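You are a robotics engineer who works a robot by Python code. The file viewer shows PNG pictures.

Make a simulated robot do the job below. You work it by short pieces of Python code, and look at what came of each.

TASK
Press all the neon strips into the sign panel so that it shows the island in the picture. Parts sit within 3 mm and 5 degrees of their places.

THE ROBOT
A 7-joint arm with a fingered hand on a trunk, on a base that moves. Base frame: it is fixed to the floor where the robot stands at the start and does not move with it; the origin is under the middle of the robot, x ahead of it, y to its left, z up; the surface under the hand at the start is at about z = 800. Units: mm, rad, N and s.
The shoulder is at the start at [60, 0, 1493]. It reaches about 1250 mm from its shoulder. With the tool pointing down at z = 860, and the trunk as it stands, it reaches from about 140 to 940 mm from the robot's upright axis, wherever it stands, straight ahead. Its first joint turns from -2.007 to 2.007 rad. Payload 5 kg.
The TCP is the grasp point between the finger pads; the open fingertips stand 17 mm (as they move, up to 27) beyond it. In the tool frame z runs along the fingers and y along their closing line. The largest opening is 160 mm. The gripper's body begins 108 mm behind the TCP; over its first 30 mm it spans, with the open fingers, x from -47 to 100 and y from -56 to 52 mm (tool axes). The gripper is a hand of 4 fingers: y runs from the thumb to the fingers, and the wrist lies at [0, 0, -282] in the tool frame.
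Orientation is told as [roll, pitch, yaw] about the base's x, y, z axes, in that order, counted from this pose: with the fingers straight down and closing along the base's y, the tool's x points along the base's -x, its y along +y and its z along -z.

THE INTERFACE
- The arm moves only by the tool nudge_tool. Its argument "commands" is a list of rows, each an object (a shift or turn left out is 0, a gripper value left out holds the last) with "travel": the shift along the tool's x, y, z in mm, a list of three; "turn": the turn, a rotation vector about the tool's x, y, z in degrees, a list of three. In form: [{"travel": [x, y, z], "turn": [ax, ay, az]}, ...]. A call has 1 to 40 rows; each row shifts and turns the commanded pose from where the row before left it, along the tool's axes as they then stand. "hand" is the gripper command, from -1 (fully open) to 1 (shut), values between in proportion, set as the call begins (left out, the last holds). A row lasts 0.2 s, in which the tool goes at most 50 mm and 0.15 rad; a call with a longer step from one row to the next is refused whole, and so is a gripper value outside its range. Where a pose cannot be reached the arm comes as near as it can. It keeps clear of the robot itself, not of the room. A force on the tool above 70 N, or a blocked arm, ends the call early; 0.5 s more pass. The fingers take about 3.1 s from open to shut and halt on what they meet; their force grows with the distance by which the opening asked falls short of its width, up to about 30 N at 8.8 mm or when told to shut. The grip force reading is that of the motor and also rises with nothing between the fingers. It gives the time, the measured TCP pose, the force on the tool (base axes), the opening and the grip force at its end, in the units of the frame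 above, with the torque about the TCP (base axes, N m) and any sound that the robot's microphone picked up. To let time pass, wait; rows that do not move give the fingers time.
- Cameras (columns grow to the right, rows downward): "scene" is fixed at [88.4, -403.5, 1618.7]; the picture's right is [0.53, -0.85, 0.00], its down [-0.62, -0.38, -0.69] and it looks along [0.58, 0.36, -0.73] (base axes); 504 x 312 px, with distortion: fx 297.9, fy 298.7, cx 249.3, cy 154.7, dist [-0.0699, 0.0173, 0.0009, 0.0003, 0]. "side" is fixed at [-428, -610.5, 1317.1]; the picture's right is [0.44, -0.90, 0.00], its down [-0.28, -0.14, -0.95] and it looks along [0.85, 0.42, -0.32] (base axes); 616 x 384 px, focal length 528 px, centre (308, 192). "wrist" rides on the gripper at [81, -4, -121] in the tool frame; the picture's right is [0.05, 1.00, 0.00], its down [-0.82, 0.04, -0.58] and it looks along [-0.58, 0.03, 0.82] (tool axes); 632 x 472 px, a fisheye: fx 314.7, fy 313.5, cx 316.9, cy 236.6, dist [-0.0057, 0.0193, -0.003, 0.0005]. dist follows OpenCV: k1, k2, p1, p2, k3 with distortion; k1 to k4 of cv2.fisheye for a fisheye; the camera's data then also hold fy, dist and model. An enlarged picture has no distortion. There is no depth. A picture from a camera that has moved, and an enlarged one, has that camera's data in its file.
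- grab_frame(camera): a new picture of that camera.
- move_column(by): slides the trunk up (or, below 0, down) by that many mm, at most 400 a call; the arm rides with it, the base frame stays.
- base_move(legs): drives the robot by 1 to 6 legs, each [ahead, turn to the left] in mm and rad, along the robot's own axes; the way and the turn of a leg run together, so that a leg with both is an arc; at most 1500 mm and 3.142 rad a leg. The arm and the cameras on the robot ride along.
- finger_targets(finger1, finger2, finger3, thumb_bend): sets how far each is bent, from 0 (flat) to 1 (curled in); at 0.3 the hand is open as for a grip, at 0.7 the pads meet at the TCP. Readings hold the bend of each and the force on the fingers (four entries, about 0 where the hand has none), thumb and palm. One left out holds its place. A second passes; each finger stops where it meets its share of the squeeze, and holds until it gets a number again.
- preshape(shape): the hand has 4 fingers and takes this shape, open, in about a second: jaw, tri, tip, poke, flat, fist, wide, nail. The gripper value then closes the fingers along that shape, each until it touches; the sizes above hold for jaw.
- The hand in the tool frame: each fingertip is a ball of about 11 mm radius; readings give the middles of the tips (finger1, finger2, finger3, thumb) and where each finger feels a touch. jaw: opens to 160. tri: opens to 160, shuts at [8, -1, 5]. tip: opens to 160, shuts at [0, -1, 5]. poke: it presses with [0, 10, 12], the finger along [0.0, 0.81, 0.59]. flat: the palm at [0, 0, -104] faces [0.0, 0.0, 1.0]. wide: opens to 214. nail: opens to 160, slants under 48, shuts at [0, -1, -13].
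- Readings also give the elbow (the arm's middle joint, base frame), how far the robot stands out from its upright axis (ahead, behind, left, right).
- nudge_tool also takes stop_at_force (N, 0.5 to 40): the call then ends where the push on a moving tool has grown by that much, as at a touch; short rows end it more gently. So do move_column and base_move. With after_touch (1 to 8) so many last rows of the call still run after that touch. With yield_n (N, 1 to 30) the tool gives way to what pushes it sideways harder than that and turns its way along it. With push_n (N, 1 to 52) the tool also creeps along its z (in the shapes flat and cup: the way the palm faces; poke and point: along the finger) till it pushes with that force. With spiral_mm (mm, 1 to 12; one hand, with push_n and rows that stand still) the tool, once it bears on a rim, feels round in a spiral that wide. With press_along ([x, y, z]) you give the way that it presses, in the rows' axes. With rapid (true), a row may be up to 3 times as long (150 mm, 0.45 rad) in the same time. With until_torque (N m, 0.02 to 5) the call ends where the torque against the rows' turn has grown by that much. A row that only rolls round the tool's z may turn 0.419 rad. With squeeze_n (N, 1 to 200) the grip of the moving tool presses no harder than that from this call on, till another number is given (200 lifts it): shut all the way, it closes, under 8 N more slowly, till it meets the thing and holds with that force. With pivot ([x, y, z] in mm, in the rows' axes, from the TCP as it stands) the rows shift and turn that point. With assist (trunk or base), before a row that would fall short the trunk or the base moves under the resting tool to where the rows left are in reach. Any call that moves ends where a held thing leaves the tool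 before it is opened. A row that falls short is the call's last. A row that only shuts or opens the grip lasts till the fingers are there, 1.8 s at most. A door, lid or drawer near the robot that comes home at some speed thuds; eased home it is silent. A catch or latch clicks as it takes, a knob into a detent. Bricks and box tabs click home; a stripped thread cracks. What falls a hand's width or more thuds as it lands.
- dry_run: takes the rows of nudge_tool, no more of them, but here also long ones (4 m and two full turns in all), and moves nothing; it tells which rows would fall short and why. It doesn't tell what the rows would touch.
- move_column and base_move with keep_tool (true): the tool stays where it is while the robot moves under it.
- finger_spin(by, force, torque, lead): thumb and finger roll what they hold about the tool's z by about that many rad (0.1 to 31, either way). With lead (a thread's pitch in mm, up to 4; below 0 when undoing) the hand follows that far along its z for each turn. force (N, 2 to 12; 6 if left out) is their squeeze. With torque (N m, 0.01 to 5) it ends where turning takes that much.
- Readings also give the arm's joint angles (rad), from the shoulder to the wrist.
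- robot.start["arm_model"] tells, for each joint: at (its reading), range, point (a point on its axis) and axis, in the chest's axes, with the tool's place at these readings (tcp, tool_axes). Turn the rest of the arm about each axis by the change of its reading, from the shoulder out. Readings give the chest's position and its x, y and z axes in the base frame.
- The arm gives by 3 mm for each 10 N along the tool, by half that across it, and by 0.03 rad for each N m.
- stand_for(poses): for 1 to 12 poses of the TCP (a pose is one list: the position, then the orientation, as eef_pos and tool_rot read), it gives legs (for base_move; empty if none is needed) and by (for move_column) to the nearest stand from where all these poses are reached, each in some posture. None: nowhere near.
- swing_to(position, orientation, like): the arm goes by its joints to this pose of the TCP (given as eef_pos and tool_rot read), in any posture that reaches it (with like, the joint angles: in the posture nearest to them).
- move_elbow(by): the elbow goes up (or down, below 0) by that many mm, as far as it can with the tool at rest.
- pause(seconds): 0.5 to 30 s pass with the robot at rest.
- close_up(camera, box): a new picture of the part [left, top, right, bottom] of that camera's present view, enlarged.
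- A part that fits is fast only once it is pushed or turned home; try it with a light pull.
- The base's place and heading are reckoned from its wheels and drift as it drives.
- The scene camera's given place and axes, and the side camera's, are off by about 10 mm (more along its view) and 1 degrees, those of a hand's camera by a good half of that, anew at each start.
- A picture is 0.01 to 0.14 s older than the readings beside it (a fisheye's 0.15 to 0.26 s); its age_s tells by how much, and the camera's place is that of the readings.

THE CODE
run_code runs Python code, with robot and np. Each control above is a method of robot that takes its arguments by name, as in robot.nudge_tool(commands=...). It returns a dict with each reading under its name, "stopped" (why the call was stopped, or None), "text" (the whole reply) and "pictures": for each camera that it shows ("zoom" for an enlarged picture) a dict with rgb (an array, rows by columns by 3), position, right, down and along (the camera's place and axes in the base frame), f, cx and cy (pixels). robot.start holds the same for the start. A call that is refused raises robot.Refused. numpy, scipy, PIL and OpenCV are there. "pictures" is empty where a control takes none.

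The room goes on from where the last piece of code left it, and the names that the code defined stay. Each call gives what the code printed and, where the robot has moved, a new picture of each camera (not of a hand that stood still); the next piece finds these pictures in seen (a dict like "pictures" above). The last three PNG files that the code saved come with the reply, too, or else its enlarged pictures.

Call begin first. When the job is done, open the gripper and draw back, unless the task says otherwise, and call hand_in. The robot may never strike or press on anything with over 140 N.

Request:
begin()

```text
The code runs in /workdir/runs/start0.
clock: 0.0
eef_pos: [455.0, -386.6, 1105.5]
tool_rot: [0.002, -0.002, -0.001]
contact_force: [0.5, 1.0, 0.5]
torque: [0.01, -0.02, 0.0]
finger_gap: 160.2
finger_force: 0.1
shape: jaw
bend: [0.3, 0.3, 0.3, 0.3]
finger forces: [0.1, 0.1, 0.0, 0.1, 0.0, 0.0]
fingertips: [[30.4, 90.0, 6.9], [0.0, 89.9, 6.9], [-29.6, 90.5, 6.8], [0.1, -91.7, 4.5]]
joint angles: [0.862, 0.782, 0.105, 2.077, -0.255, 0.293, -2.114]
elbow: [311.3, -287.5, 1814.2]
trunk travel left (down, up): [-848.0, 142.0]
robot x, y, heading: [1.7, 0.1, 0.0]
stands out: [521.0, 310.0, 350.0, 494.0]
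chest position: [-0.4, -0.4, 1494.5]
chest axes: [[1.0, 0.0, -0.0001], [0.0, 1.0, 0.0001], [0.0001, -0.0001, 1.0]]
at 0 s; pictures: scene, wrist, side
```

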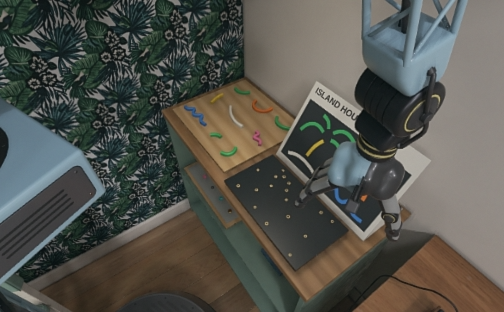

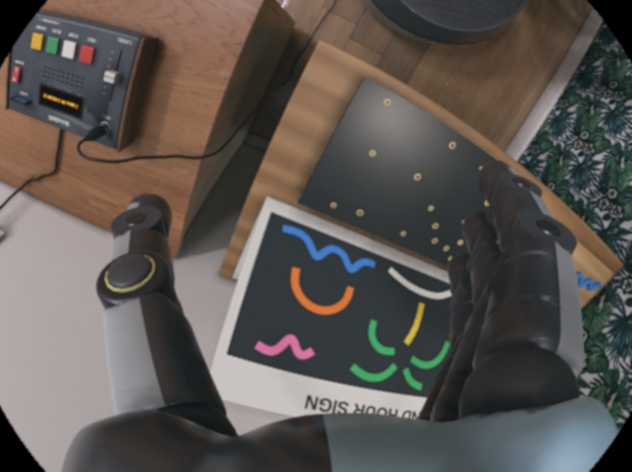

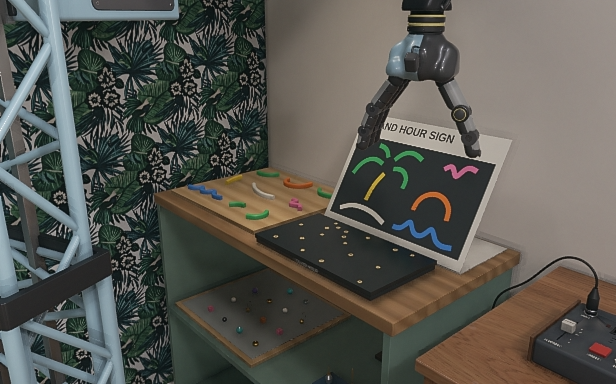

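```python
print(robot.start.keys())
print(robot.start["arm_model"])
for k,v in robot.start["pictures"].items():
    print(k,{a:(b if a!='rgb' else b.shape) for a,b in v.items()})
from PIL import Image
r=robot.close_up(camera="scene",box=[170,70,310,180]); Image.fromarray(r["pictures"]["zoom"]["rgb"]).save("a.png")
print({a:(b if a!='rgb' else b.shape) for a,b in r["pictures"]["zoom"].items()})
r=robot.close_up(camera="side",box=[310,110,530,310]); Image.fromarray(r["pictures"]["zoom"]["rgb"]).save("b.png")
r=robot.close_up(camera="side",box=[175,150,345,240]); Image.fromarray(r["pictures"]["zoom"]["rgb"]).save("c.png")
print(r["text"])
```

```text
dict_keys(['stopped', 'text', 'clock', 'eef_pos', 'tool_rot', 'contact_force', 'torque', 'finger_gap', 'finger_force', 'shape', 'bend', 'finger forces', 'fingertips', 'joint angles', 'elbow', 'trunk travel left (down, up)', 'robot x, y, heading', 'stands out', 'chest position', 'chest axes', 'pictures', 'arm_model'])
{'at': [0.86184, 0.78226, 0.10437, 2.07764, -0.25499, 0.29339, -2.11412], 'range': [[-1.95477, 1.95477], [-0.31416, 2.70526], [-2.56563, 2.56563], [0.03491, 2.56563], [-2.86234, 2.86234], [-2.00713, 2.00713], [-3.00197, 3.00197]], 'point': [[59.9, 0.2, -99.9], [59.9, 0.2, 0.1], [128.6, -79.9, 106.3], [312.2, -287.1, 323.9], [377.4, -339.1, 194.8], [455.1, -385.9, -105.1], [455.1, -385.8, -175.1]], 'axis': [[0.0001, -0.0001, -1.0], [0.7591, 0.651, 0.0], [0.4589, -0.535, 0.7094], [0.7069, 0.7035, 0.0734], [0.2478, -0.1492, -0.9572], [0.5168, 0.8561, 0.0004], [0.0003, 0.0003, -1.0]], 'slides': [False, False, False, False, False, False, False], 'tcp': [455.2, -385.8, -386.8], 'tool_axes': [[-1.0, -0.0001, -0.0003], [-0.0001, 1.0, 0.0003], [0.0003, 0.0003, -1.0]]}
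scene {'position': array([  88.4, -403.5, 1618.7]), 'right': array([ 0.5269, -0.8499,  0.    ]), 'down': array([-0.619 , -0.3837, -0.6853]), 'along': array([ 0.5825,  0.3611, -0.7282]), 'f': 297.9, 'cx': 249.3, 'cy': 154.7, 'fy': 298.7, 'dist': array([-0.0699,  0.0173,  0.0009,  0.0003,  0.    ]), 'model': 'radial', 'age_s': 0.092, 'rgb': (312, 504, 3)}
wrist {'position': array([ 374.9, -390.2, 1227.8]), 'right': array([-5.200e-02,  9.987e-01,  2.000e-04]), 'down': array([0.8151, 0.0423, 0.5779]), 'along': array([ 0.5771,  0.0302, -0.8161]), 'f': 314.7, 'cx': 316.9, 'cy': 236.6, 'fy': 313.5, 'dist': array([-0.0057,  0.0193, -0.003 ,  0.0005]), 'model': 'fisheye', 'age_s': 0.198, 'rgb': (472, 632, 3)}
side {'position': array([-428. , -610.5, 1317.1]), 'right': array([ 0.4408, -0.8976,  0.    ]), 'down': array([-0.2834, -0.1392, -0.9489]), 'along': array([ 0.8517,  0.4182, -0.3157]), 'f': 527.5, 'cx': 308.0, 'cy': 192.0, 'age_s': 0.069, 'rgb': (384, 616, 3)}
{'position': array([  88.4, -403.5, 1618.7]), 'right': array([ 0.5269, -0.8499,  0.    ]), 'down': array([-0.619 , -0.3837, -0.6853]), 'along': array([ 0.5825,  0.3611, -0.7282]), 'f': 840.7, 'cx': 278.6, 'cy': 241.0, 'age_s': 0.092, 'rgb': (313, 504, 3)}
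3.62 times; it has an f, cx and cy of its own
at 0 s; pictures: a.png, b.png, c.png
```

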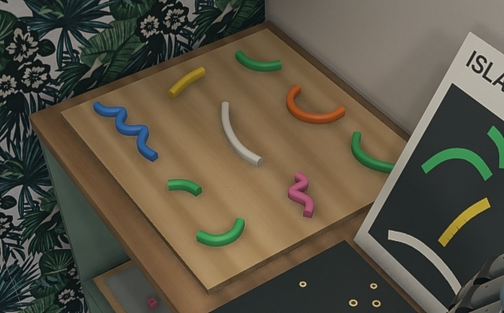

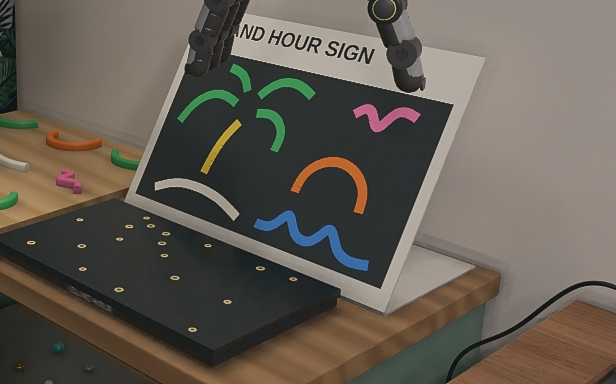

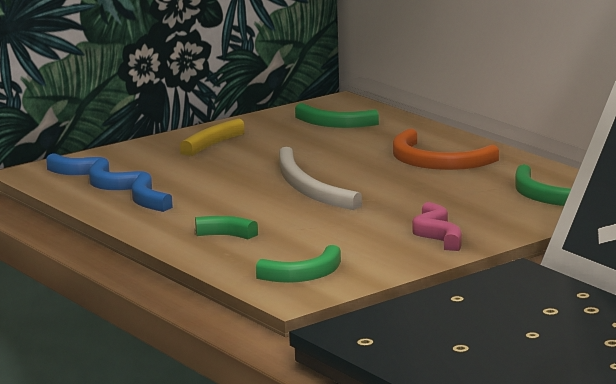

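```python
import cv2, time
from scipy.spatial.transform import Rotation as Rot
np.set_printoptions(precision=2,suppress=True,linewidth=160)
def Kof(p): return np.array([[p['f'],0,p['cx']],[0,p.get('fy',p['f']),p['cy']],[0,0,1.]])
def Rof(p): return np.array([p['right'],p['down'],p['along']],float).T
def norm_pts(p,uv):
    uv=np.array(uv,float).reshape(-1,1,2); K=Kof(p)
    m=p.get('model')
    if m=='fisheye': n=cv2.fisheye.undistortPoints(uv,K,np.array(p['dist'],float))
    elif m=='radial': n=cv2.undistortPoints(uv,K,np.array(p['dist'],float))
    else: n=cv2.undistortPoints(uv,K,None)
    n=n.reshape(-1,2); return np.c_[n,np.ones(len(n))]
def rays(p,uv):
    d=norm_pts(p,uv)@Rof(p).T
    return d/np.linalg.norm(d,axis=1)[:,None]
def onz(p,uv,z):
    d=rays(p,uv); o=np.array(p['position'],float)
    return o+d*((z-o[2])/d[:,2])[:,None]
def proj(p,X):
    X=np.array(X,float).reshape(-1,3); c=(X-p['position'])@Rof(p); K=Kof(p); m=p.get('model')
    if m=='fisheye':
        r=np.hypot(c[:,0],c[:,1]); th=np.arctan2(r,c[:,2]); k=p['dist']
        td=th*(1+k[0]*th**2+k[1]*th**4+k[2]*th**6+k[3]*th**8); s=td/np.maximum(r,1e-9)
        return np.c_[K[0,0]*c[:,0]*s+K[0,2],K[1,1]*c[:,1]*s+K[1,2]]
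    d=np.array(p['dist'],float) if m=='radial' else None
    return cv2.projectPoints(c.reshape(-1,1,3),np.zeros(3),np.zeros(3),K,d)[0].reshape(-1,2)
def tri(ps,uvs):
    A=np.zeros((3,3));b=np.zeros(3)
    for p,uv in zip(ps,uvs):
        d=rays(p,uv)[0];M=np.eye(3)-np.outer(d,d);A+=M;b+=M@p['position']
    return np.linalg.solve(A,b)
S=robot.start['pictures']
print('panel corners',onz(S['scene'],[[224,181],[296,270],[349,232],[276,155]],820))
print('tray',onz(S['scene'],[[182,104],[225,172],[250,79],[298,118]],805))
print('table',onz(S['scene'],[[162,109],[303,301],[245,76],[411,212]],800))
print('tri corner',tri([S['scene'],S['side'],S['wrist']],[[296,270],[370,292],[364,78]]))
print('tri socket',tri([S['scene'],S['side'],S['wrist']],[[290,255],[358,281],[387,102]]))
print('card top L',tri([S['scene'],S['side']],[[317,81],[352,118]]))
print('card top R',tri([S['scene'],S['side'],S['wrist']],[[431,160],[512,138],[205,399]]))
print('card bot R',tri([S['scene'],S['side'],S['wrist']],[[364,240],[460,273],[267,197]]))
print('card bot L',tri([S['scene'],S['side']],[[276,155],[325,215]]))
```

```text
panel corners [[ 577.76    1.16  820.  ]
 [ 428.94 -341.95  820.  ]
 [ 615.51 -427.27  820.  ]
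 [ 777.79  -91.74  820.  ]]
tray [[ 845.31  421.78  805.  ]
 [ 622.05   29.08  805.  ]
 [1178.12  267.97  805.  ]
 [1030.38  -63.4   805.  ]]
table [[ 775.47  479.63  800.  ]
 [ 372.18 -392.69  800.  ]
 [1194.98  308.08  800.  ]
 [ 803.84 -579.45  800.  ]]
tri corner [ 417.78 -333.15  828.19]
tri socket [ 445.81 -299.95  830.01]
card top L [ 929.52 -113.71 1057.98]
card top R [ 752.68 -520.75 1069.51]
card bot R [ 610.3  -462.4   807.32]
card bot L [778.86 -79.96 813.94]
at 0 s; pictures: none, as the robot has not moved
```

```python
R0=np.diag([-1.,1,-1])
def Rrpy(rpy): return Rot.from_euler('xyz',rpy).as_matrix()@R0
def rpyR(R): return Rot.from_matrix(R@R0).as_euler('xyz')
last=robot.start
def upd(r):
    global last
    if 'eef_pos' in r: last=r
    return r
def P(): return np.array(last['eef_pos'],float)
def RR(): return Rrpy(last['tool_rot'])
def rows_to(p,R,p0=None,Ra=None,step=40,astep=0.13,nmin=1):
    p0=P() if p0 is None else np.array(p0,float); Ra=RR() if Ra is None else Ra
    p=np.array(p,float); rv=Rot.from_matrix(Ra.T@R).as_rotvec()
    n=int(max(nmin,np.ceil(np.linalg.norm(p-p0)/step),np.ceil(np.linalg.norm(rv)/astep)))
    rows=[];Rc=Ra
    for i in range(n):
        rows.append({'travel':[float(x) for x in Rc.T@((p-p0)/n)],'turn':[float(x) for x in np.degrees(rv/n)]})
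        Rc=Rc@Rot.from_rotvec(rv/n).as_matrix()
    return rows
def st(r=None):
    r=r or last
    print('t',r['clock'],'pos',r['eef_pos'],'rpy',np.degrees(r['tool_rot']),'F',r['contact_force'],'T',r['torque'],'gap',r['finger_gap'],'ff',r['finger_force'],'stop',r['stopped'])
def go(p,R=None,step=40,astep=0.13,**kw):
    R=RR() if R is None else R
    rows=rows_to(p,R,step=step,astep=astep)
    while rows:
        r=upd(robot.nudge_tool(commands=rows[:40],**kw)); rows=rows[40:]
        if r['stopped']: print('STOP',r['stopped']); break
    return r
def Ryaw(deg,pitch=0,roll=0): return Rrpy(np.radians([roll,pitch,deg]))
def save(p,name): Image.fromarray(p['rgb'] if isinstance(p,dict) else p).save(name)
print('baseboard',onz(S['scene'],[[190,207],[100,252],[60,272]],0)@np.array([[0.908,0.419],[-0.419,0.908],[0,0]]))
print('robot base',onz(S['scene'],[[165,293],[215,310],[120,310]],300))
print(robot.dry_run(commands=rows_to([440,-170,1130],Ryaw(-24.8)))['text'])
r=go([440,-170,1130],Ryaw(-24.8)); st(); print(r['text'])
```

```text
baseboard [[ 516.58  767.84]
 [ -62.88  774.39]
 [-289.94  776.64]]
robot base [[262.03 129.96 300.  ]
 [321.75 -91.91 300.  ]
 [107.2  241.92 300.  ]]
every row is in reach
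fingertips at the last pose, as now bent (base frame): [[450.0, -75.0, 1123.0], [478.0, -88.0, 1123.0], [505.0, -100.0, 1123.0], [402.0, -253.0, 1127.0]]
t 1.7 pos [438.9, -170.3, 1129.1] rpy [ -0.23   0.   -24.98] F [0.5, 0.1, -0.3] T [0.0, -0.01, 0.05] gap 160.2 ff 0.1 stop None
clock: 1.7
eef_pos: [438.9, -170.3, 1129.1]
tool_rot: [-0.004, 0.0, -0.436]
contact_force: [0.5, 0.1, -0.3]
torque: [0.0, -0.01, 0.05]
finger_gap: 160.2
finger_force: 0.1
shape: jaw
bend: [0.3, 0.3, 0.3, 0.3]
finger forces: [0.0, 0.0, 0.0, 0.1, 0.1, 0.0]
fingertips: [[30.3, 89.8, 6.2], [-0.4, 90.2, 6.0], [-29.4, 90.6, 6.0], [0.1, -91.7, 4.5]]
joint angles: [0.41, 0.644, -0.01, 2.414, 0.016, 0.086, -1.569]
elbow: [366.0, -133.0, 1868.3]
joints allow a turn about the tool's z of: [5.934, -2.793]
trunk travel left (down, up): [-848.0, 142.0]
robot x, y, heading: [1.7, 0.1, 0.0]
stands out: [520.0, 310.0, 350.0, 350.0]
chest position: [-0.6, -0.2, 1494.5]
chest axes: [[1.0, -0.0001, 0.0001], [0.0001, 1.0, 0.0], [-0.0001, 0.0, 1.0]]
at 2 s; pictures: scene, wrist, side
```

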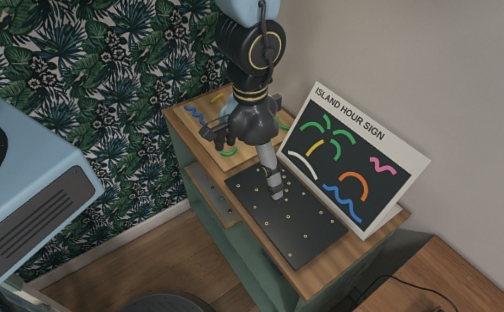

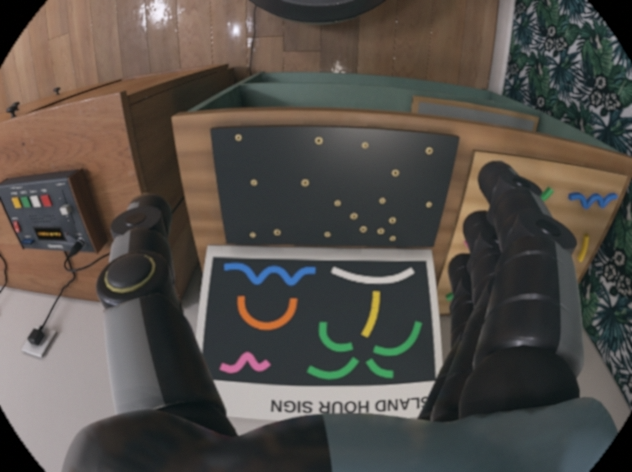

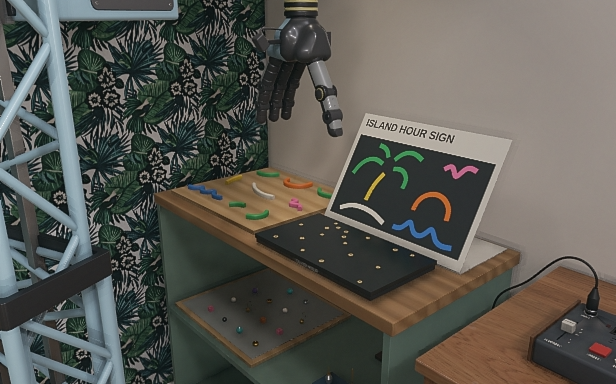

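```python
views={}
def zoom(box,cam='wrist',name=None):
    r=robot.close_up(camera=cam,box=[int(x) for x in box]); p=r['pictures']['zoom']; p['tcp']=P(); p['Rt']=RR()
    if name: save(p,name)
    return p
views['card0']=zoom([195,235,445,425],name='a.png')
views['panel0']=zoom([205,95,465,285],name='b.png')
views['card_s']=zoom([270,75,440,245],'scene',name='c.png')
print({a:(b if a!='rgb' else b.shape) for a,b in views['panel0'].items()})
print(seen['wrist']['position'],seen['wrist']['along'])
```

```text
{'position': array([ 364.2, -139.2, 1249.9]), 'right': array([ 0.37,  0.93, -0.  ]), 'down': array([ 0.76, -0.3 ,  0.58]), 'along': array([ 0.53, -0.22, -0.82]), 'f': 664.5, 'cx': 266.1, 'cy': 435.3, 'age_s': 0.196, 'rgb': (632, 632, 3), 'tcp': array([ 438.9, -170.3, 1129.1]), 'Rt': array([[-0.91,  0.42, -0.  ],
       [ 0.42,  0.91, -0.  ],
       [ 0.  , -0.  , -1.  ]])}
[ 364.2 -139.2 1249.9] [ 0.53 -0.22 -0.82]
at 2 s; pictures: a.png, b.png, c.png
```

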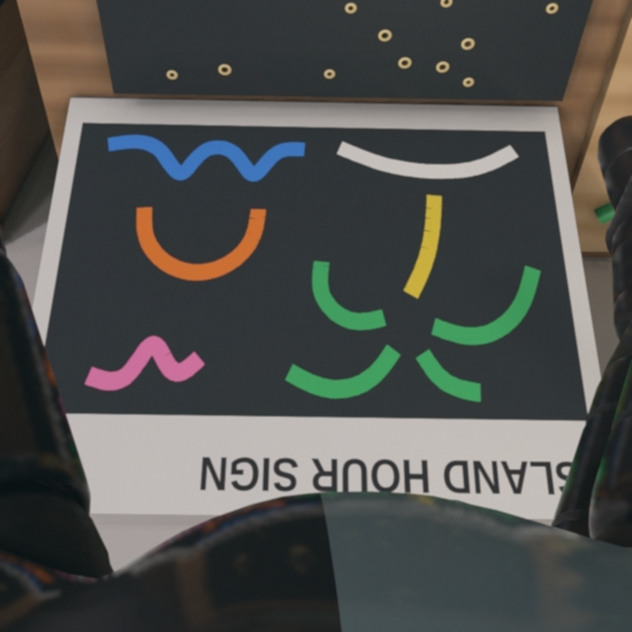

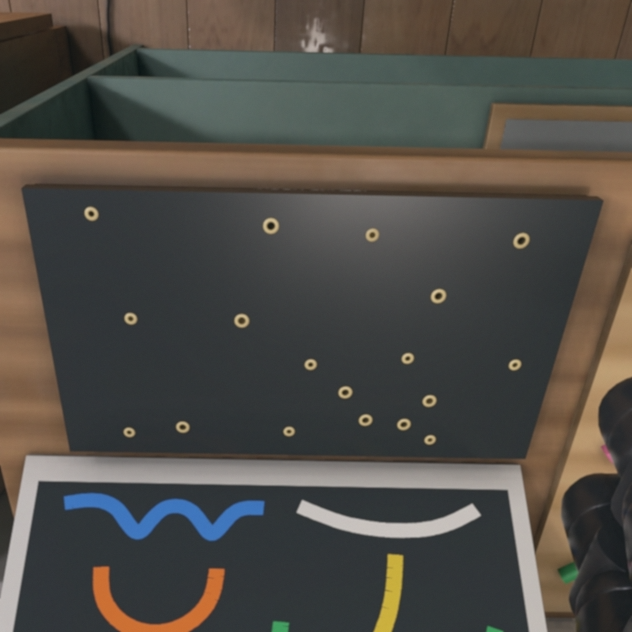

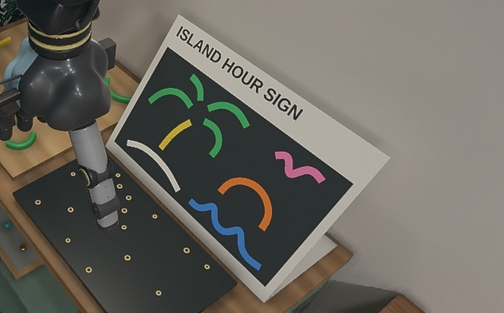

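```python
z=robot.close_up(camera="scene",box=[170,70,310,180])['pictures']['zoom']
pts={'blue':[125,130],'yellow':[188,80],'gfar':[258,63],'orange':[305,115],'gright':[365,160],'white':[233,138],'pink':[300,195],'gsmall':[185,186],'gnear':[222,238]}
TD=np.array([0.908,-0.419,0]);TS=np.array([0.419,0.908,0])
for k,uv in pts.items():
    X=onz(z,uv,815)[0]; print(k,X,'d,s',X@TD,X@TS)
w=seen['wrist']
e=onz(w,[[175,115],[300,111],[450,119],[560,139]],800); print(e@TD,e@TS)
for zz in (100,200,300):
    e=onz(w,[[258,5],[285,17],[320,22],[355,17],[384,2]],zz); print(zz,np.hypot(e[:,0],e[:,1]))
```

```text
blue [804.19 311.13 815.  ] d,s 599.8390758500988 619.4593854689888
yellow [955.78 304.9  815.  ] d,s 740.0972297257424 677.3190575329926
gfar [1054.12  234.89  815.  ] d,s 858.7190653523539 654.9537505120783
orange [977.33 100.08 815.  ] d,s 845.4780996430865 500.3722055302184
gright [933.51 -26.37 815.  ] d,s 858.6734717639026 367.20087309381347
white [874.04 163.13 815.  ] d,s 725.2710921365216 514.3461862494605
pink [821.21  15.93 815.  ] d,s 738.9856319162196 358.55305480280896
gsmall [752.11 161.99 815.  ] d,s 615.0365162755255 462.223908291393
gnear [696.62  61.26 815.  ] d,s 606.8644307323049 347.51162585116765
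[489.83 487.13 477.44 471.34] [-186.48    5.16  230.17  460.38]
100 [308.37 306.66 309.27 316.26 321.67]
200 [308.1  311.88 316.27 320.12 318.72]
300 [309.42 317.55 323.27 324.54 317.58]
at 2 s; pictures: 011_zoom.png
```

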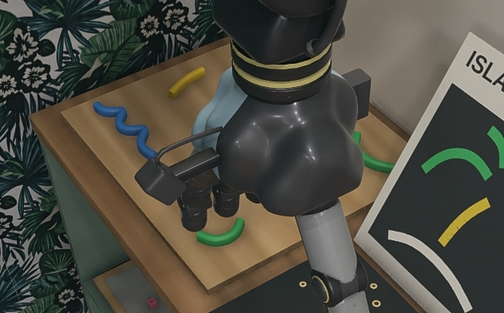

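```python
r=go([250,-300,1160],Ryaw(-45)); st(); print(r['stands out'])
tgt=70*TD+300*TS; h=np.arctan2(tgt[1],tgt[0]); d=np.hypot(tgt[0],tgt[1]); print(tgt,h,d)
r=upd(robot.base_move(legs=[[0,float(h)],[float(d),0],[0,float(np.radians(-23.5)-h)]])); print(r['text'])
```

```text
t 3.4 pos [252.5, -300.2, 1159.6] rpy [  0.23   0.   -44.46] F [-0.6, -0.2, -0.1] T [-0.01, -0.02, 0.01] gap 160.2 ff 0.0 stop None
[354.0, 310.0, 350.0, 386.0]
[189.26 243.07   0.  ] 0.9092264601039758 308.0622867213707
clock: 12.0
eef_pos: [545.0, 189.1, 1160.3]
tool_rot: [0.0, 0.001, 0.102]
contact_force: [0.4, -0.5, 0.3]
torque: [-0.02, 0.01, -0.05]
finger_gap: 160.2
finger_force: 0.0
shape: jaw
bend: [0.3, 0.3, 0.3, 0.3]
finger forces: [0.1, 0.1, 0.0, 0.0, 0.1, 0.0]
fingertips: [[30.3, 89.8, 6.2], [-0.4, 90.2, 6.0], [-29.4, 90.6, 6.0], [0.1, -91.7, 4.5]]
joint angles: [1.012, 0.538, 0.01, 2.559, -0.124, 0.047, -1.672]
elbow: [482.1, 192.8, 1899.7]
trunk travel left (down, up): [-848.0, 142.0]
robot x, y, heading: [153.3, 183.1, 0.88]
stands out: [353.0, 310.0, 350.0, 386.0]
chest position: [152.5, 186.6, 1493.2]
chest axes: [[0.6369, 0.7709, 0.0], [-0.7709, 0.6369, 0.0001], [0.0001, 0.0, 1.0]]
stops so far: 1
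stopped in leg 2: the robot was blocked (the scanner: something stands in the base's way); the commanded pose is now the measured one
at 12 s; pictures: scene, wrist, side
```

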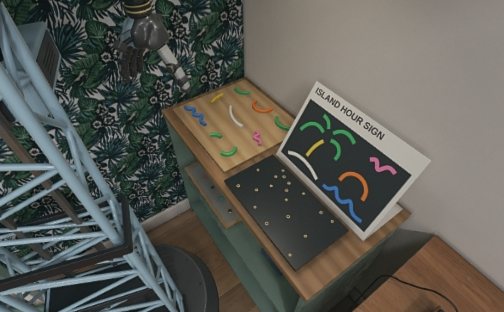

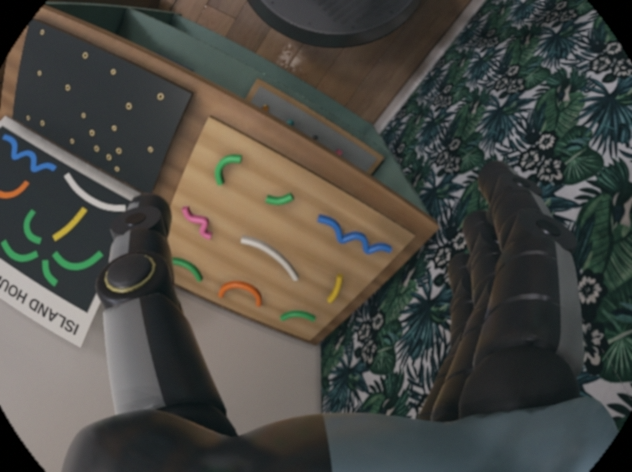

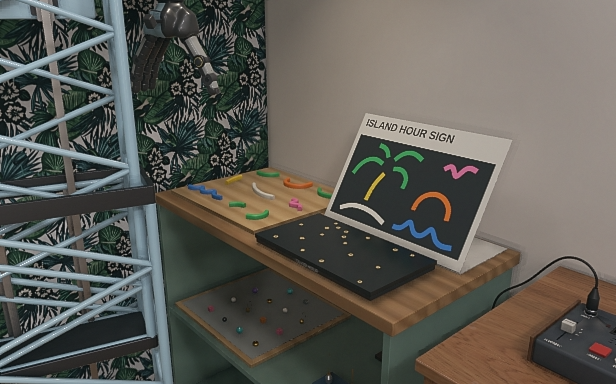

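```python
r=upd(robot.base_move(legs=[[0,float(np.radians(-23.5)-0.88)]])); print(r['text'])
```

```text
clock: 14.1
eef_pos: [546.1, 185.5, 1161.1]
tool_rot: [0.0, 0.002, 0.095]
contact_force: [0.6, 1.0, -0.6]
torque: [-0.03, 0.02, 0.0]
finger_gap: 160.2
finger_force: 0.1
shape: jaw
bend: [0.3, 0.3, 0.3, 0.3]
finger forces: [0.1, 0.0, 0.1, 0.1, 0.1, 0.0]
fingertips: [[30.3, 89.8, 6.2], [-0.4, 90.2, 6.0], [-29.4, 90.6, 6.0], [0.1, -91.7, 4.5]]
joint angles: [1.012, 0.538, 0.01, 2.559, -0.124, 0.047, -1.672]
elbow: [482.0, 192.1, 1900.0]
trunk travel left (down, up): [-848.0, 142.0]
robot x, y, heading: [153.3, 183.1, 0.872]
stands out: [353.0, 310.0, 350.0, 386.0]
chest position: [152.5, 186.6, 1493.2]
chest axes: [[0.6441, 0.765, 0.0], [-0.765, 0.6441, 0.0001], [0.0001, 0.0, 1.0]]
stops so far: 2
stopped in leg 1: the robot was blocked (the scanner: something stands in the base's way); the commanded pose is now the measured one
at 14 s; pictures: scene, wrist, side
```

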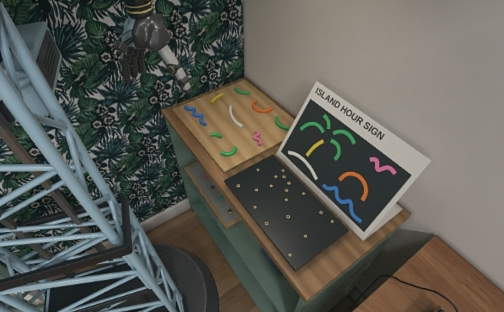

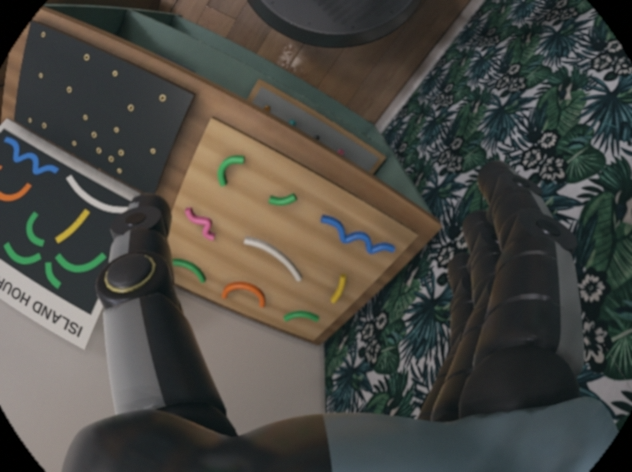

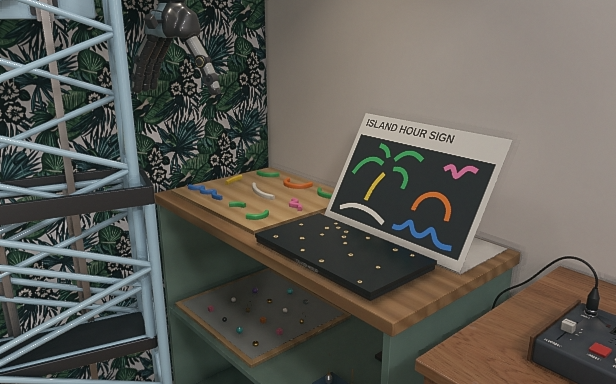

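```python
zoom([0,130,290,312],'scene','a.png'); zoom([200,0,500,150],'wrist','b.png'); zoom([0,150,330,384],'side','c.png')
w=seen['wrist']
e=onz(w,[[178,15],[300,112],[380,180],[440,228]],800); print(e,e@TD,e@TS)
for zz in (100,200,300):
    e=onz(w,[[252,12],[280,37],[330,47],[380,38],[415,10]],zz)-[153.3,183.1,0]; print(zz,np.hypot(e[:,0],e[:,1]))
```

```text
[[431.23 -38.44 800.  ]
 [573.71 164.4  800.  ]
 [669.17 312.67 800.  ]
 [747.01 456.71 800.  ]] [407.67 452.05 476.6  486.92] [145.79 389.66 564.29 727.69]
100 [330.6  332.97 319.1  325.47 333.85]
200 [321.06 329.24 318.21 318.11 314.71]
300 [312.77 325.84 317.37 311.76 297.84]
at 14 s; pictures: a.png, b.png, c.png
```

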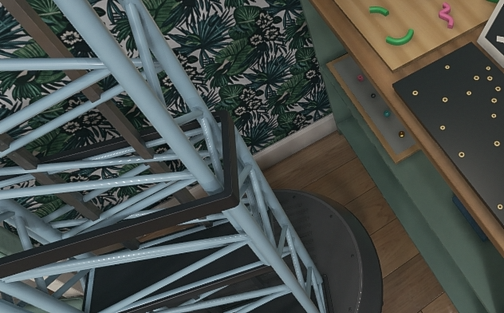

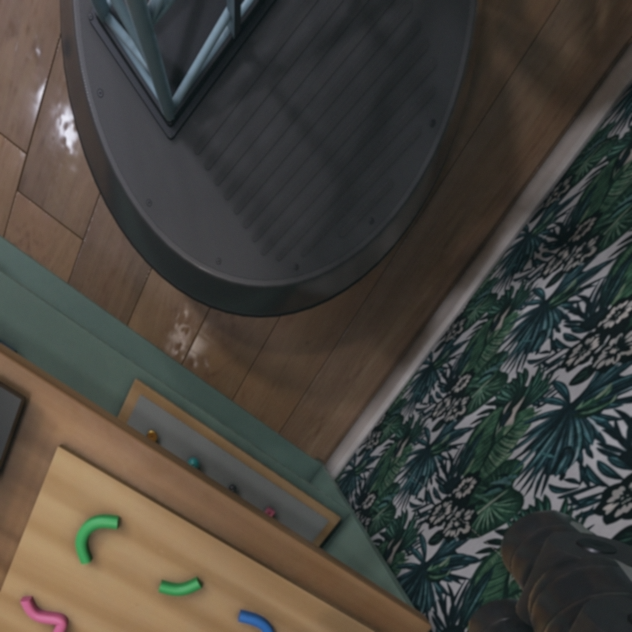

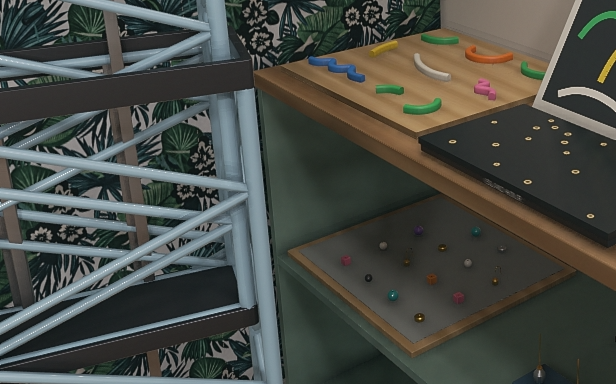

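```python
r=upd(robot.base_move(legs=[[-235,0]])); print(r['robot x, y, heading'],r['stopped'])
if not r['stopped']:
    h=r['robot x, y, heading'][2]
    r=upd(robot.base_move(legs=[[0,float(np.radians(73)-h)],[255,0]])); print(r['robot x, y, heading'],r['stopped'])
```

```text
[2.8, 8.0, 0.872] None
[45.3, 138.8, 1.263] stopped in leg 2: the robot was blocked (the scanner: something stands in the base's way); the commanded pose is now the measured one
at 23 s; pictures: scene, wrist, side
```

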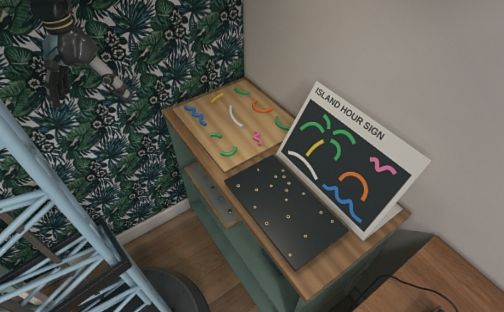

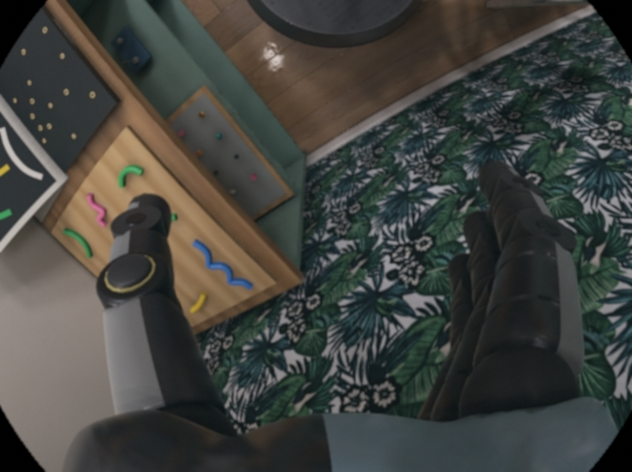

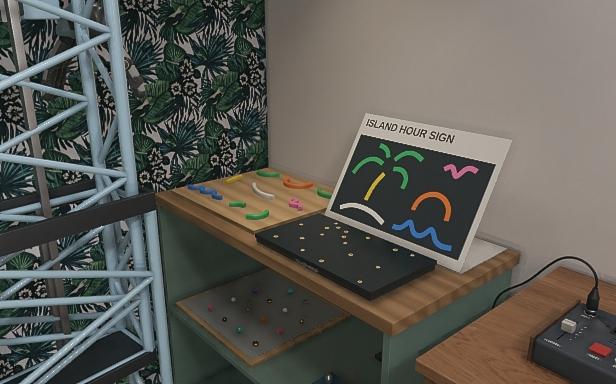

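```python
z=zoom([380,0,620,120],'wrist','a.png'); zoom([0,200,200,312],'scene','b.png')
w=seen['wrist']
e=onz(w,[[488,4],[540,4],[307,165],[450,80],[590,12]],0); print(e,e@TD,e@TS)
print(last['text'])
```

```text
[[-229.03  713.74    0.  ]
 [-426.05  905.93    0.  ]
 [ 808.08  475.86    0.  ]
 [ 152.16  775.79    0.  ]
 [-638.87 1146.86    0.  ]] [ -507.01  -766.44   534.35  -186.89 -1060.63] [552.12 644.07 770.67 768.17 773.67]
clock: 23.3
eef_pos: [408.6, 288.0, 1159.9]
tool_rot: [0.001, 0.0, 0.484]
contact_force: [-1.1, -0.4, -0.7]
torque: [0.01, -0.01, 0.03]
finger_gap: 160.2
finger_force: 0.1
shape: jaw
bend: [0.3, 0.3, 0.3, 0.3]
finger forces: [0.1, 0.0, 0.1, 0.0, 0.0, 0.1]
fingertips: [[30.3, 89.8, 6.2], [-0.4, 90.2, 6.0], [-29.4, 90.6, 6.0], [0.1, -91.7, 4.5]]
joint angles: [1.012, 0.539, 0.01, 2.559, -0.124, 0.045, -1.67]
elbow: [347.8, 269.5, 1899.4]
trunk travel left (down, up): [-848.0, 142.0]
robot x, y, heading: [45.3, 138.8, 1.263]
stands out: [353.0, 310.0, 350.0, 386.0]
chest position: [46.6, 138.7, 1492.7]
chest axes: [[0.3048, 0.9524, 0.0], [-0.9524, 0.3048, 0.0001], [0.0001, 0.0, 1.0]]
stops so far: 3
stopped in leg 2: the robot was blocked (the scanner: something stands in the base's way); the commanded pose is now the measured one
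at 23 s; pictures: a.png, b.png
```

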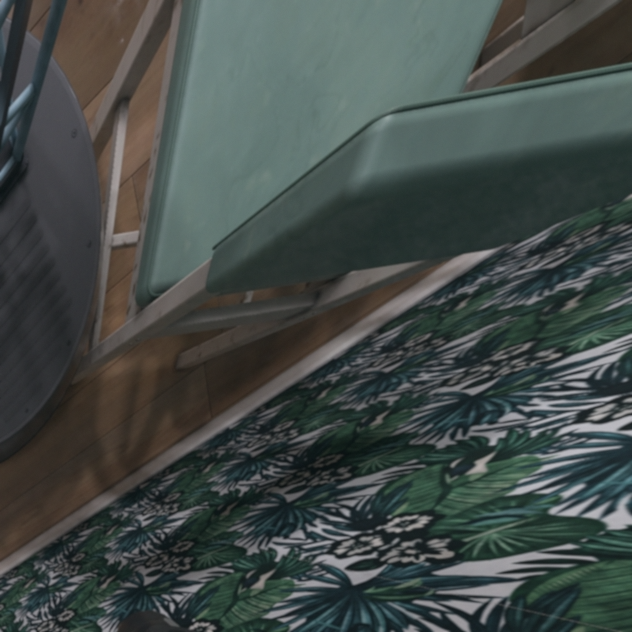

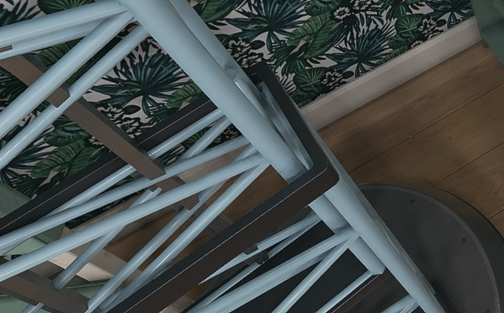

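```python
e=onz(z,[[80,378],[180,365],[95,145]],0); print(e,e@TD,e@TS)
e=onz(z,[[145,300],[190,0],[470,90]],450); print(e,e@TD,e@TS)
e=onz(z,[[210,290],[370,125]],800); print(e,e@TD,e@TS)
for zz in (100,200):
  e=onz(z,[[100,220],[85,340],[30,430],[60,70]],zz)-[45.3,138.8,0]; print(np.hypot(e[:,0],e[:,1]),np.degrees(np.arctan2(e[:,1],e[:,0])-1.263))
poses=[[1054,235,820,0,0,-0.4],[956,305,820,0,0,-0.4],[933,-26,820,0,0,-0.4],[600,-400,840,0,0,-0.4],[450,-300,840,0,0,-0.4]]
print(robot.stand_for(poses=poses)['text'])
```

```text
[[ -61.21  502.2     0.  ]
 [-221.92  721.74    0.  ]
 [-342.67  260.51    0.  ]] [-266.   -503.92 -420.3 ] [430.35 562.36  92.97]
[[ -43.54  435.84  450.  ]
 [-233.85  280.26  450.  ]
 [-389.15  656.06  450.  ]] [-222.15 -329.76 -628.24] [377.49 156.49 432.65]
[[ 82.04 403.45 800.  ]
 [-35.53 433.57 800.  ]] [ -94.55 -213.93] [400.71 378.79]
[340.02 330.8  309.   356.7 ] [ 71.91  40.93   4.26 106.83]
[297.06 302.36 298.18 301.84] [ 67.69  35.91  -0.   105.05]
legs: [[0.0, -1.107], [167.7, 0.0], [0.0, 1.107]]
by: -200.0
at 23 s; pictures: scene, wrist, side
```

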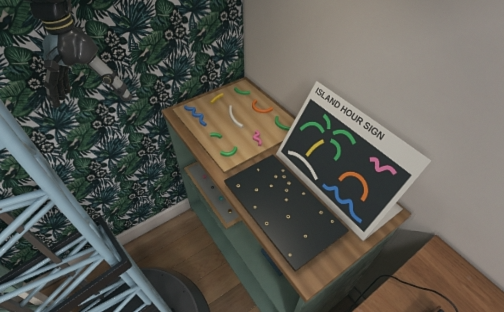

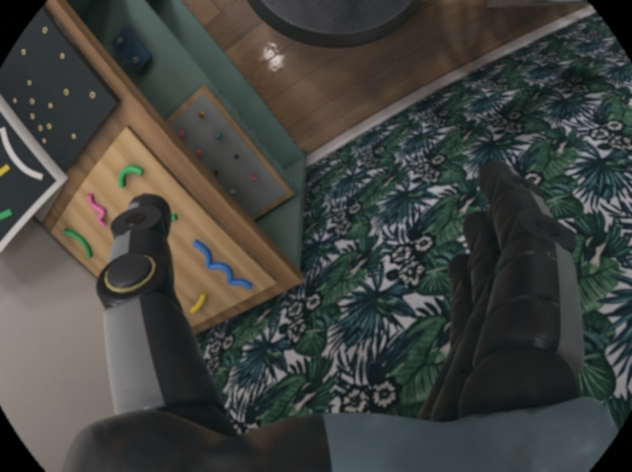

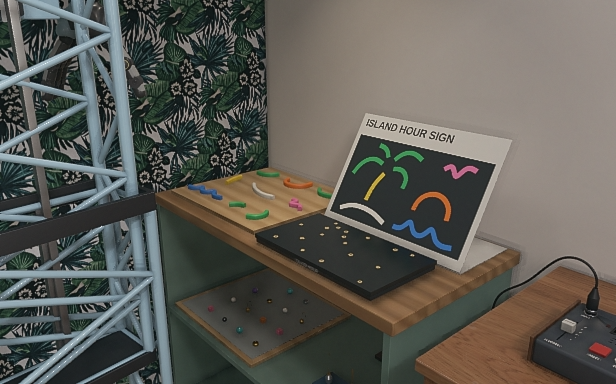

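```python
r=upd(robot.base_move(legs=[[-85,0]])); print(r['robot x, y, heading'],r['stopped'])
x,y,h=r['robot x, y, heading']
tg=np.array([165,140.]); hh=np.arctan2(tg[1]-y,tg[0]-x); dd=np.hypot(tg[0]-x,tg[1]-y); print(hh,dd)
r=upd(robot.base_move(legs=[[0,float(hh-h)]])); print(r['robot x, y, heading'],r['stopped'])
if not r['stopped']:
    r=upd(robot.base_move(legs=[[float(dd),0]])); print(r['robot x, y, heading'],r['stopped'])
```

```text
[19.2, 54.8, 1.26] None
0.5288417117029087 168.86882483158342
[20.7, 62.1, 0.545] None
[169.4, 148.1, 0.54] None
at 29 s; pictures: scene, wrist, side
```

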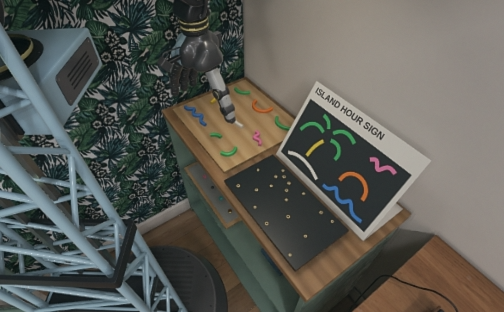

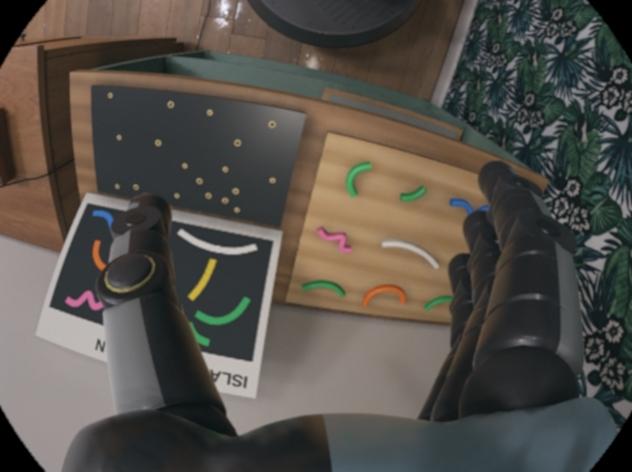

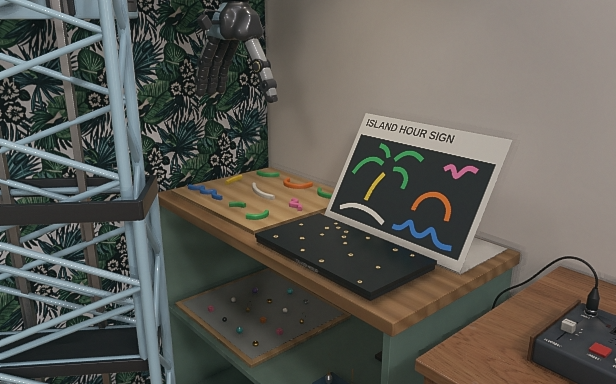

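```python
r=upd(robot.base_move(legs=[[0,float(np.radians(-15)-0.54)]])); print(r['robot x, y, heading'],r['stopped']); st()
print(robot.stand_for(poses=poses)['text'])
```

```text
[168.2, 150.2, -0.227] None
t 31.1 pos [347.1, -201.7, 1158.7] rpy [  0.23   0.06 -57.47] F [0.1, 0.9, 0.9] T [0.05, 0.01, 0.01] gap 160.2 ff 0.2 stop None
legs: [[0.0, 0.785], [106.1, 0.0], [0.0, -0.785]]
by: -200.0
at 31 s; pictures: scene, wrist, side
```

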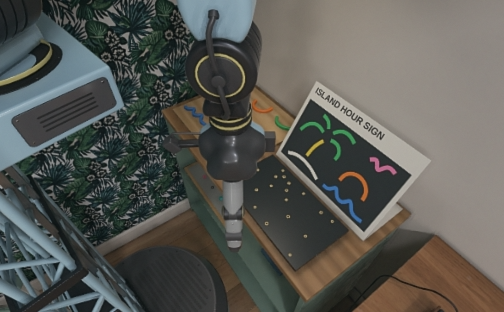

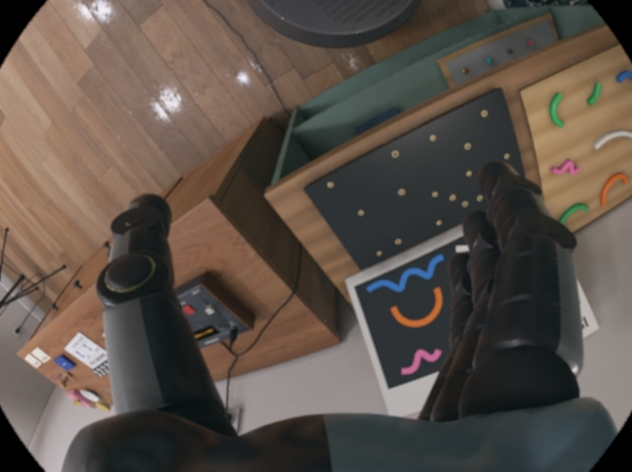

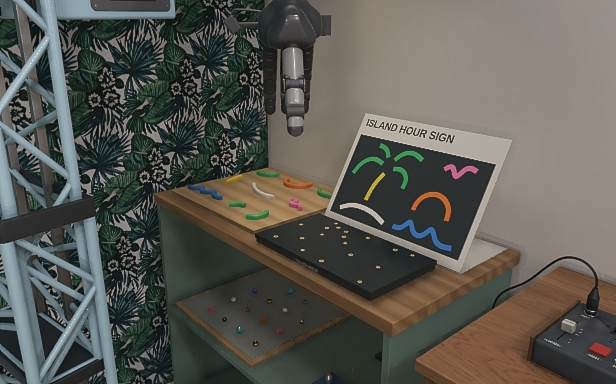

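```python
def dry(p,R):
    rv=Rot.from_matrix(RR().T@R).as_rotvec()
    return robot.dry_run(commands=rows_to(p,R,step=100,astep=0.3))['text']
for q in poses:
    print(q,dry(q[:3],Ryaw(-23)).split('fingertips')[0])
```

```text
[1054, 235, 820, 0, 0, -0.4] every row is in reach

[956, 305, 820, 0, 0, -0.4] would fall short: row 1, 2 (row 1: joint 4 at its end (1 is at the shoulder); short by 72.0 mm and 0.052 rad; another posture of the arm reaches the last pose; with assist the robot looks for a place from which the rows are in reach)

[933, -26, 820, 0, 0, -0.4] every row is in reach

[600, -400, 840, 0, 0, -0.4] every row is in reach

[450, -300, 840, 0, 0, -0.4] every row is in reach
at 31 s; pictures: scene, wrist, side
```

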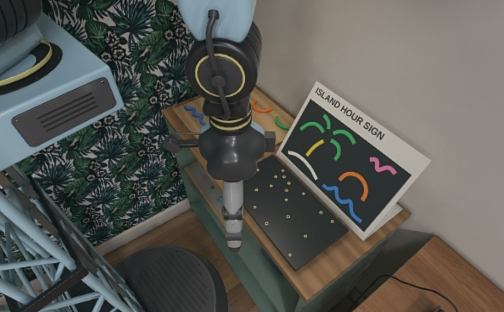

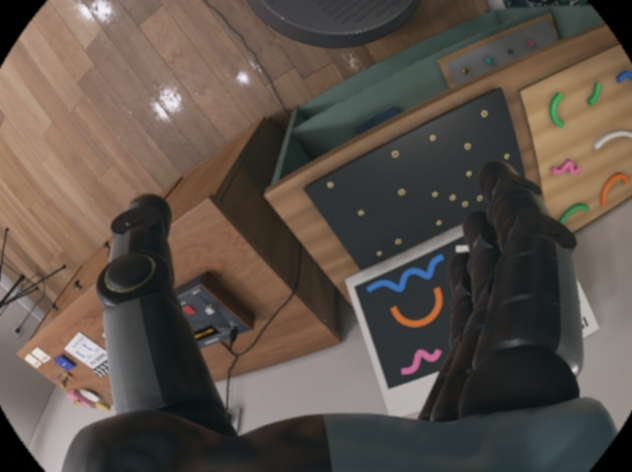

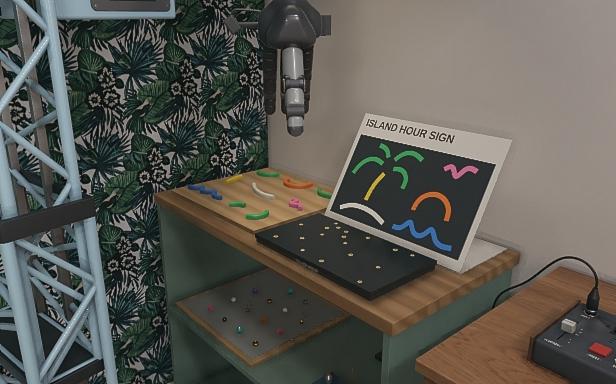

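```python
TH=np.radians(-23.5); TD=np.array([np.cos(TH),np.sin(TH),0]); TS=np.array([-np.sin(TH),np.cos(TH),0])
def ds(d,s,z): return d*TD+s*TS+[0,0,z]
r=go([560,-170,1120],Ryaw(-23.5)); st()
r=upd(robot.move_column(by=-100)); st()
r=upd(robot.preshape(shape='nail')); print(r['text'])
r=go(ds(580,50,980),Ryaw(-23.5),hand=0.5); r=upd(robot.pause(seconds=1.5)); print(r['text'])
```

```text
t 32.9 pos [558.1, -169.4, 1120.0] rpy [ -0.06   0.4  -23.49] F [-0.4, 0.8, -0.1] T [0.01, -0.04, -0.02] gap 160.2 ff 0.1 stop None
t 34.7 pos [558.4, -168.0, 1020.3] rpy [  0.     0.23 -23.61] F [-0.2, 0.0, -0.5] T [0.0, 0.0, -0.01] gap 160.2 ff 0.0 stop None
clock: 35.6
eef_pos: [558.3, -168.0, 1020.3]
tool_rot: [0.0, 0.004, -0.412]
contact_force: [0.1, -0.8, 0.4]
torque: [-0.02, 0.04, 0.0]
finger_gap: 160.2
finger_force: 0.1
shape: nail
bend: [0.03, 0.3, 0.03, 0.28]
finger forces: [0.0, 0.1, 0.0, 0.1, 0.0, 0.1]
fingertips: [[30.3, 123.8, -14.2], [-0.4, 90.2, 6.0], [-30.0, 124.9, -13.3], [0.9, -93.3, 3.3]]
joint angles: [0.548, 0.684, 0.038, 2.33, -0.197, 0.134, -1.71]
elbow: [477.5, -108.7, 1755.6]
trunk travel left (down, up): [-748.0, 242.0]
robot x, y, heading: [168.2, 150.2, -0.227]
stands out: [516.0, 310.0, 350.0, 350.0]
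chest position: [168.5, 147.2, 1394.1]
chest axes: [[0.9745, -0.2244, -0.0001], [0.2244, 0.9745, 0.0001], [0.0001, -0.0001, 1.0]]
stops so far: 3
clock: 38.3
eef_pos: [552.0, -186.0, 979.7]
tool_rot: [-0.005, -0.001, -0.412]
contact_force: [0.7, 0.5, -0.3]
mean force: [0.05, 0.07, -0.14]
torque: [0.01, -0.01, 0.02]
finger_gap: 44.8
finger_force: 7.6
shape: nail
bend: [0.0, 0.65, 0.0, 0.46]
finger forces: [0.0, 0.1, 0.1, 0.1, 0.0, 0.0]
fingertips: [[29.7, 125.0, -14.8], [-0.2, 29.7, -12.2], [-30.0, 125.4, -15.2], [0.2, -35.9, -12.7]]
joint angles: [0.565, 0.78, 0.014, 2.295, -0.223, 0.065, -1.717]
elbow: [494.4, -134.8, 1718.7]
trunk travel left (down, up): [-748.0, 242.0]
robot x, y, heading: [168.2, 150.2, -0.227]
stands out: [514.0, 310.0, 350.0, 350.0]
chest position: [168.5, 147.2, 1394.1]
chest axes: [[0.9745, -0.2244, -0.0001], [0.2244, 0.9745, 0.0001], [0.0001, -0.0001, 1.0]]
stops so far: 3
at 38 s; pictures: scene, wrist, side
```

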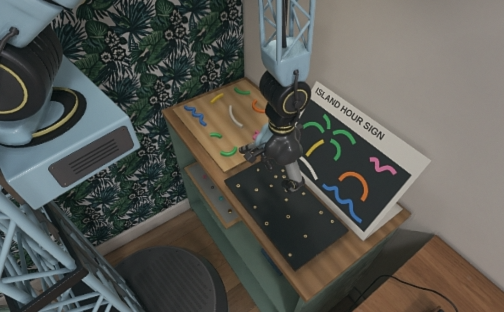

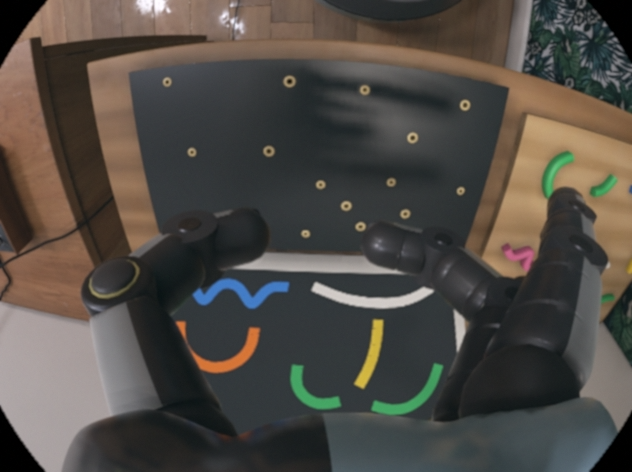

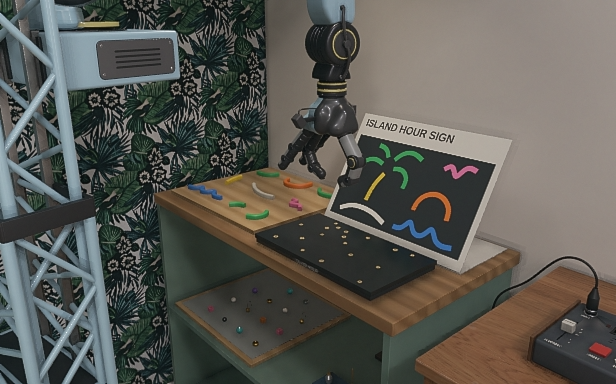

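```python
t0=time.time()
a=zoom([300,160,420,280],'wrist','a.png'); print(time.time()-t0,a['f'],a['cx'],a['cy'])
b=zoom([270,55,385,170],'wrist','b.png'); print(b['f'],b['cx'],b['cy'],b['along'],seen['wrist']['along'])
c=zoom([200,170,420,290],'wrist','c.png')
```

```text
2.0217323303222656 1564.8 87.2 405.3
1403.4 260.3 934.7 [ 0.54 -0.21 -0.82] [ 0.54 -0.21 -0.82]
at 38 s; pictures: a.png, b.png, c.png
```

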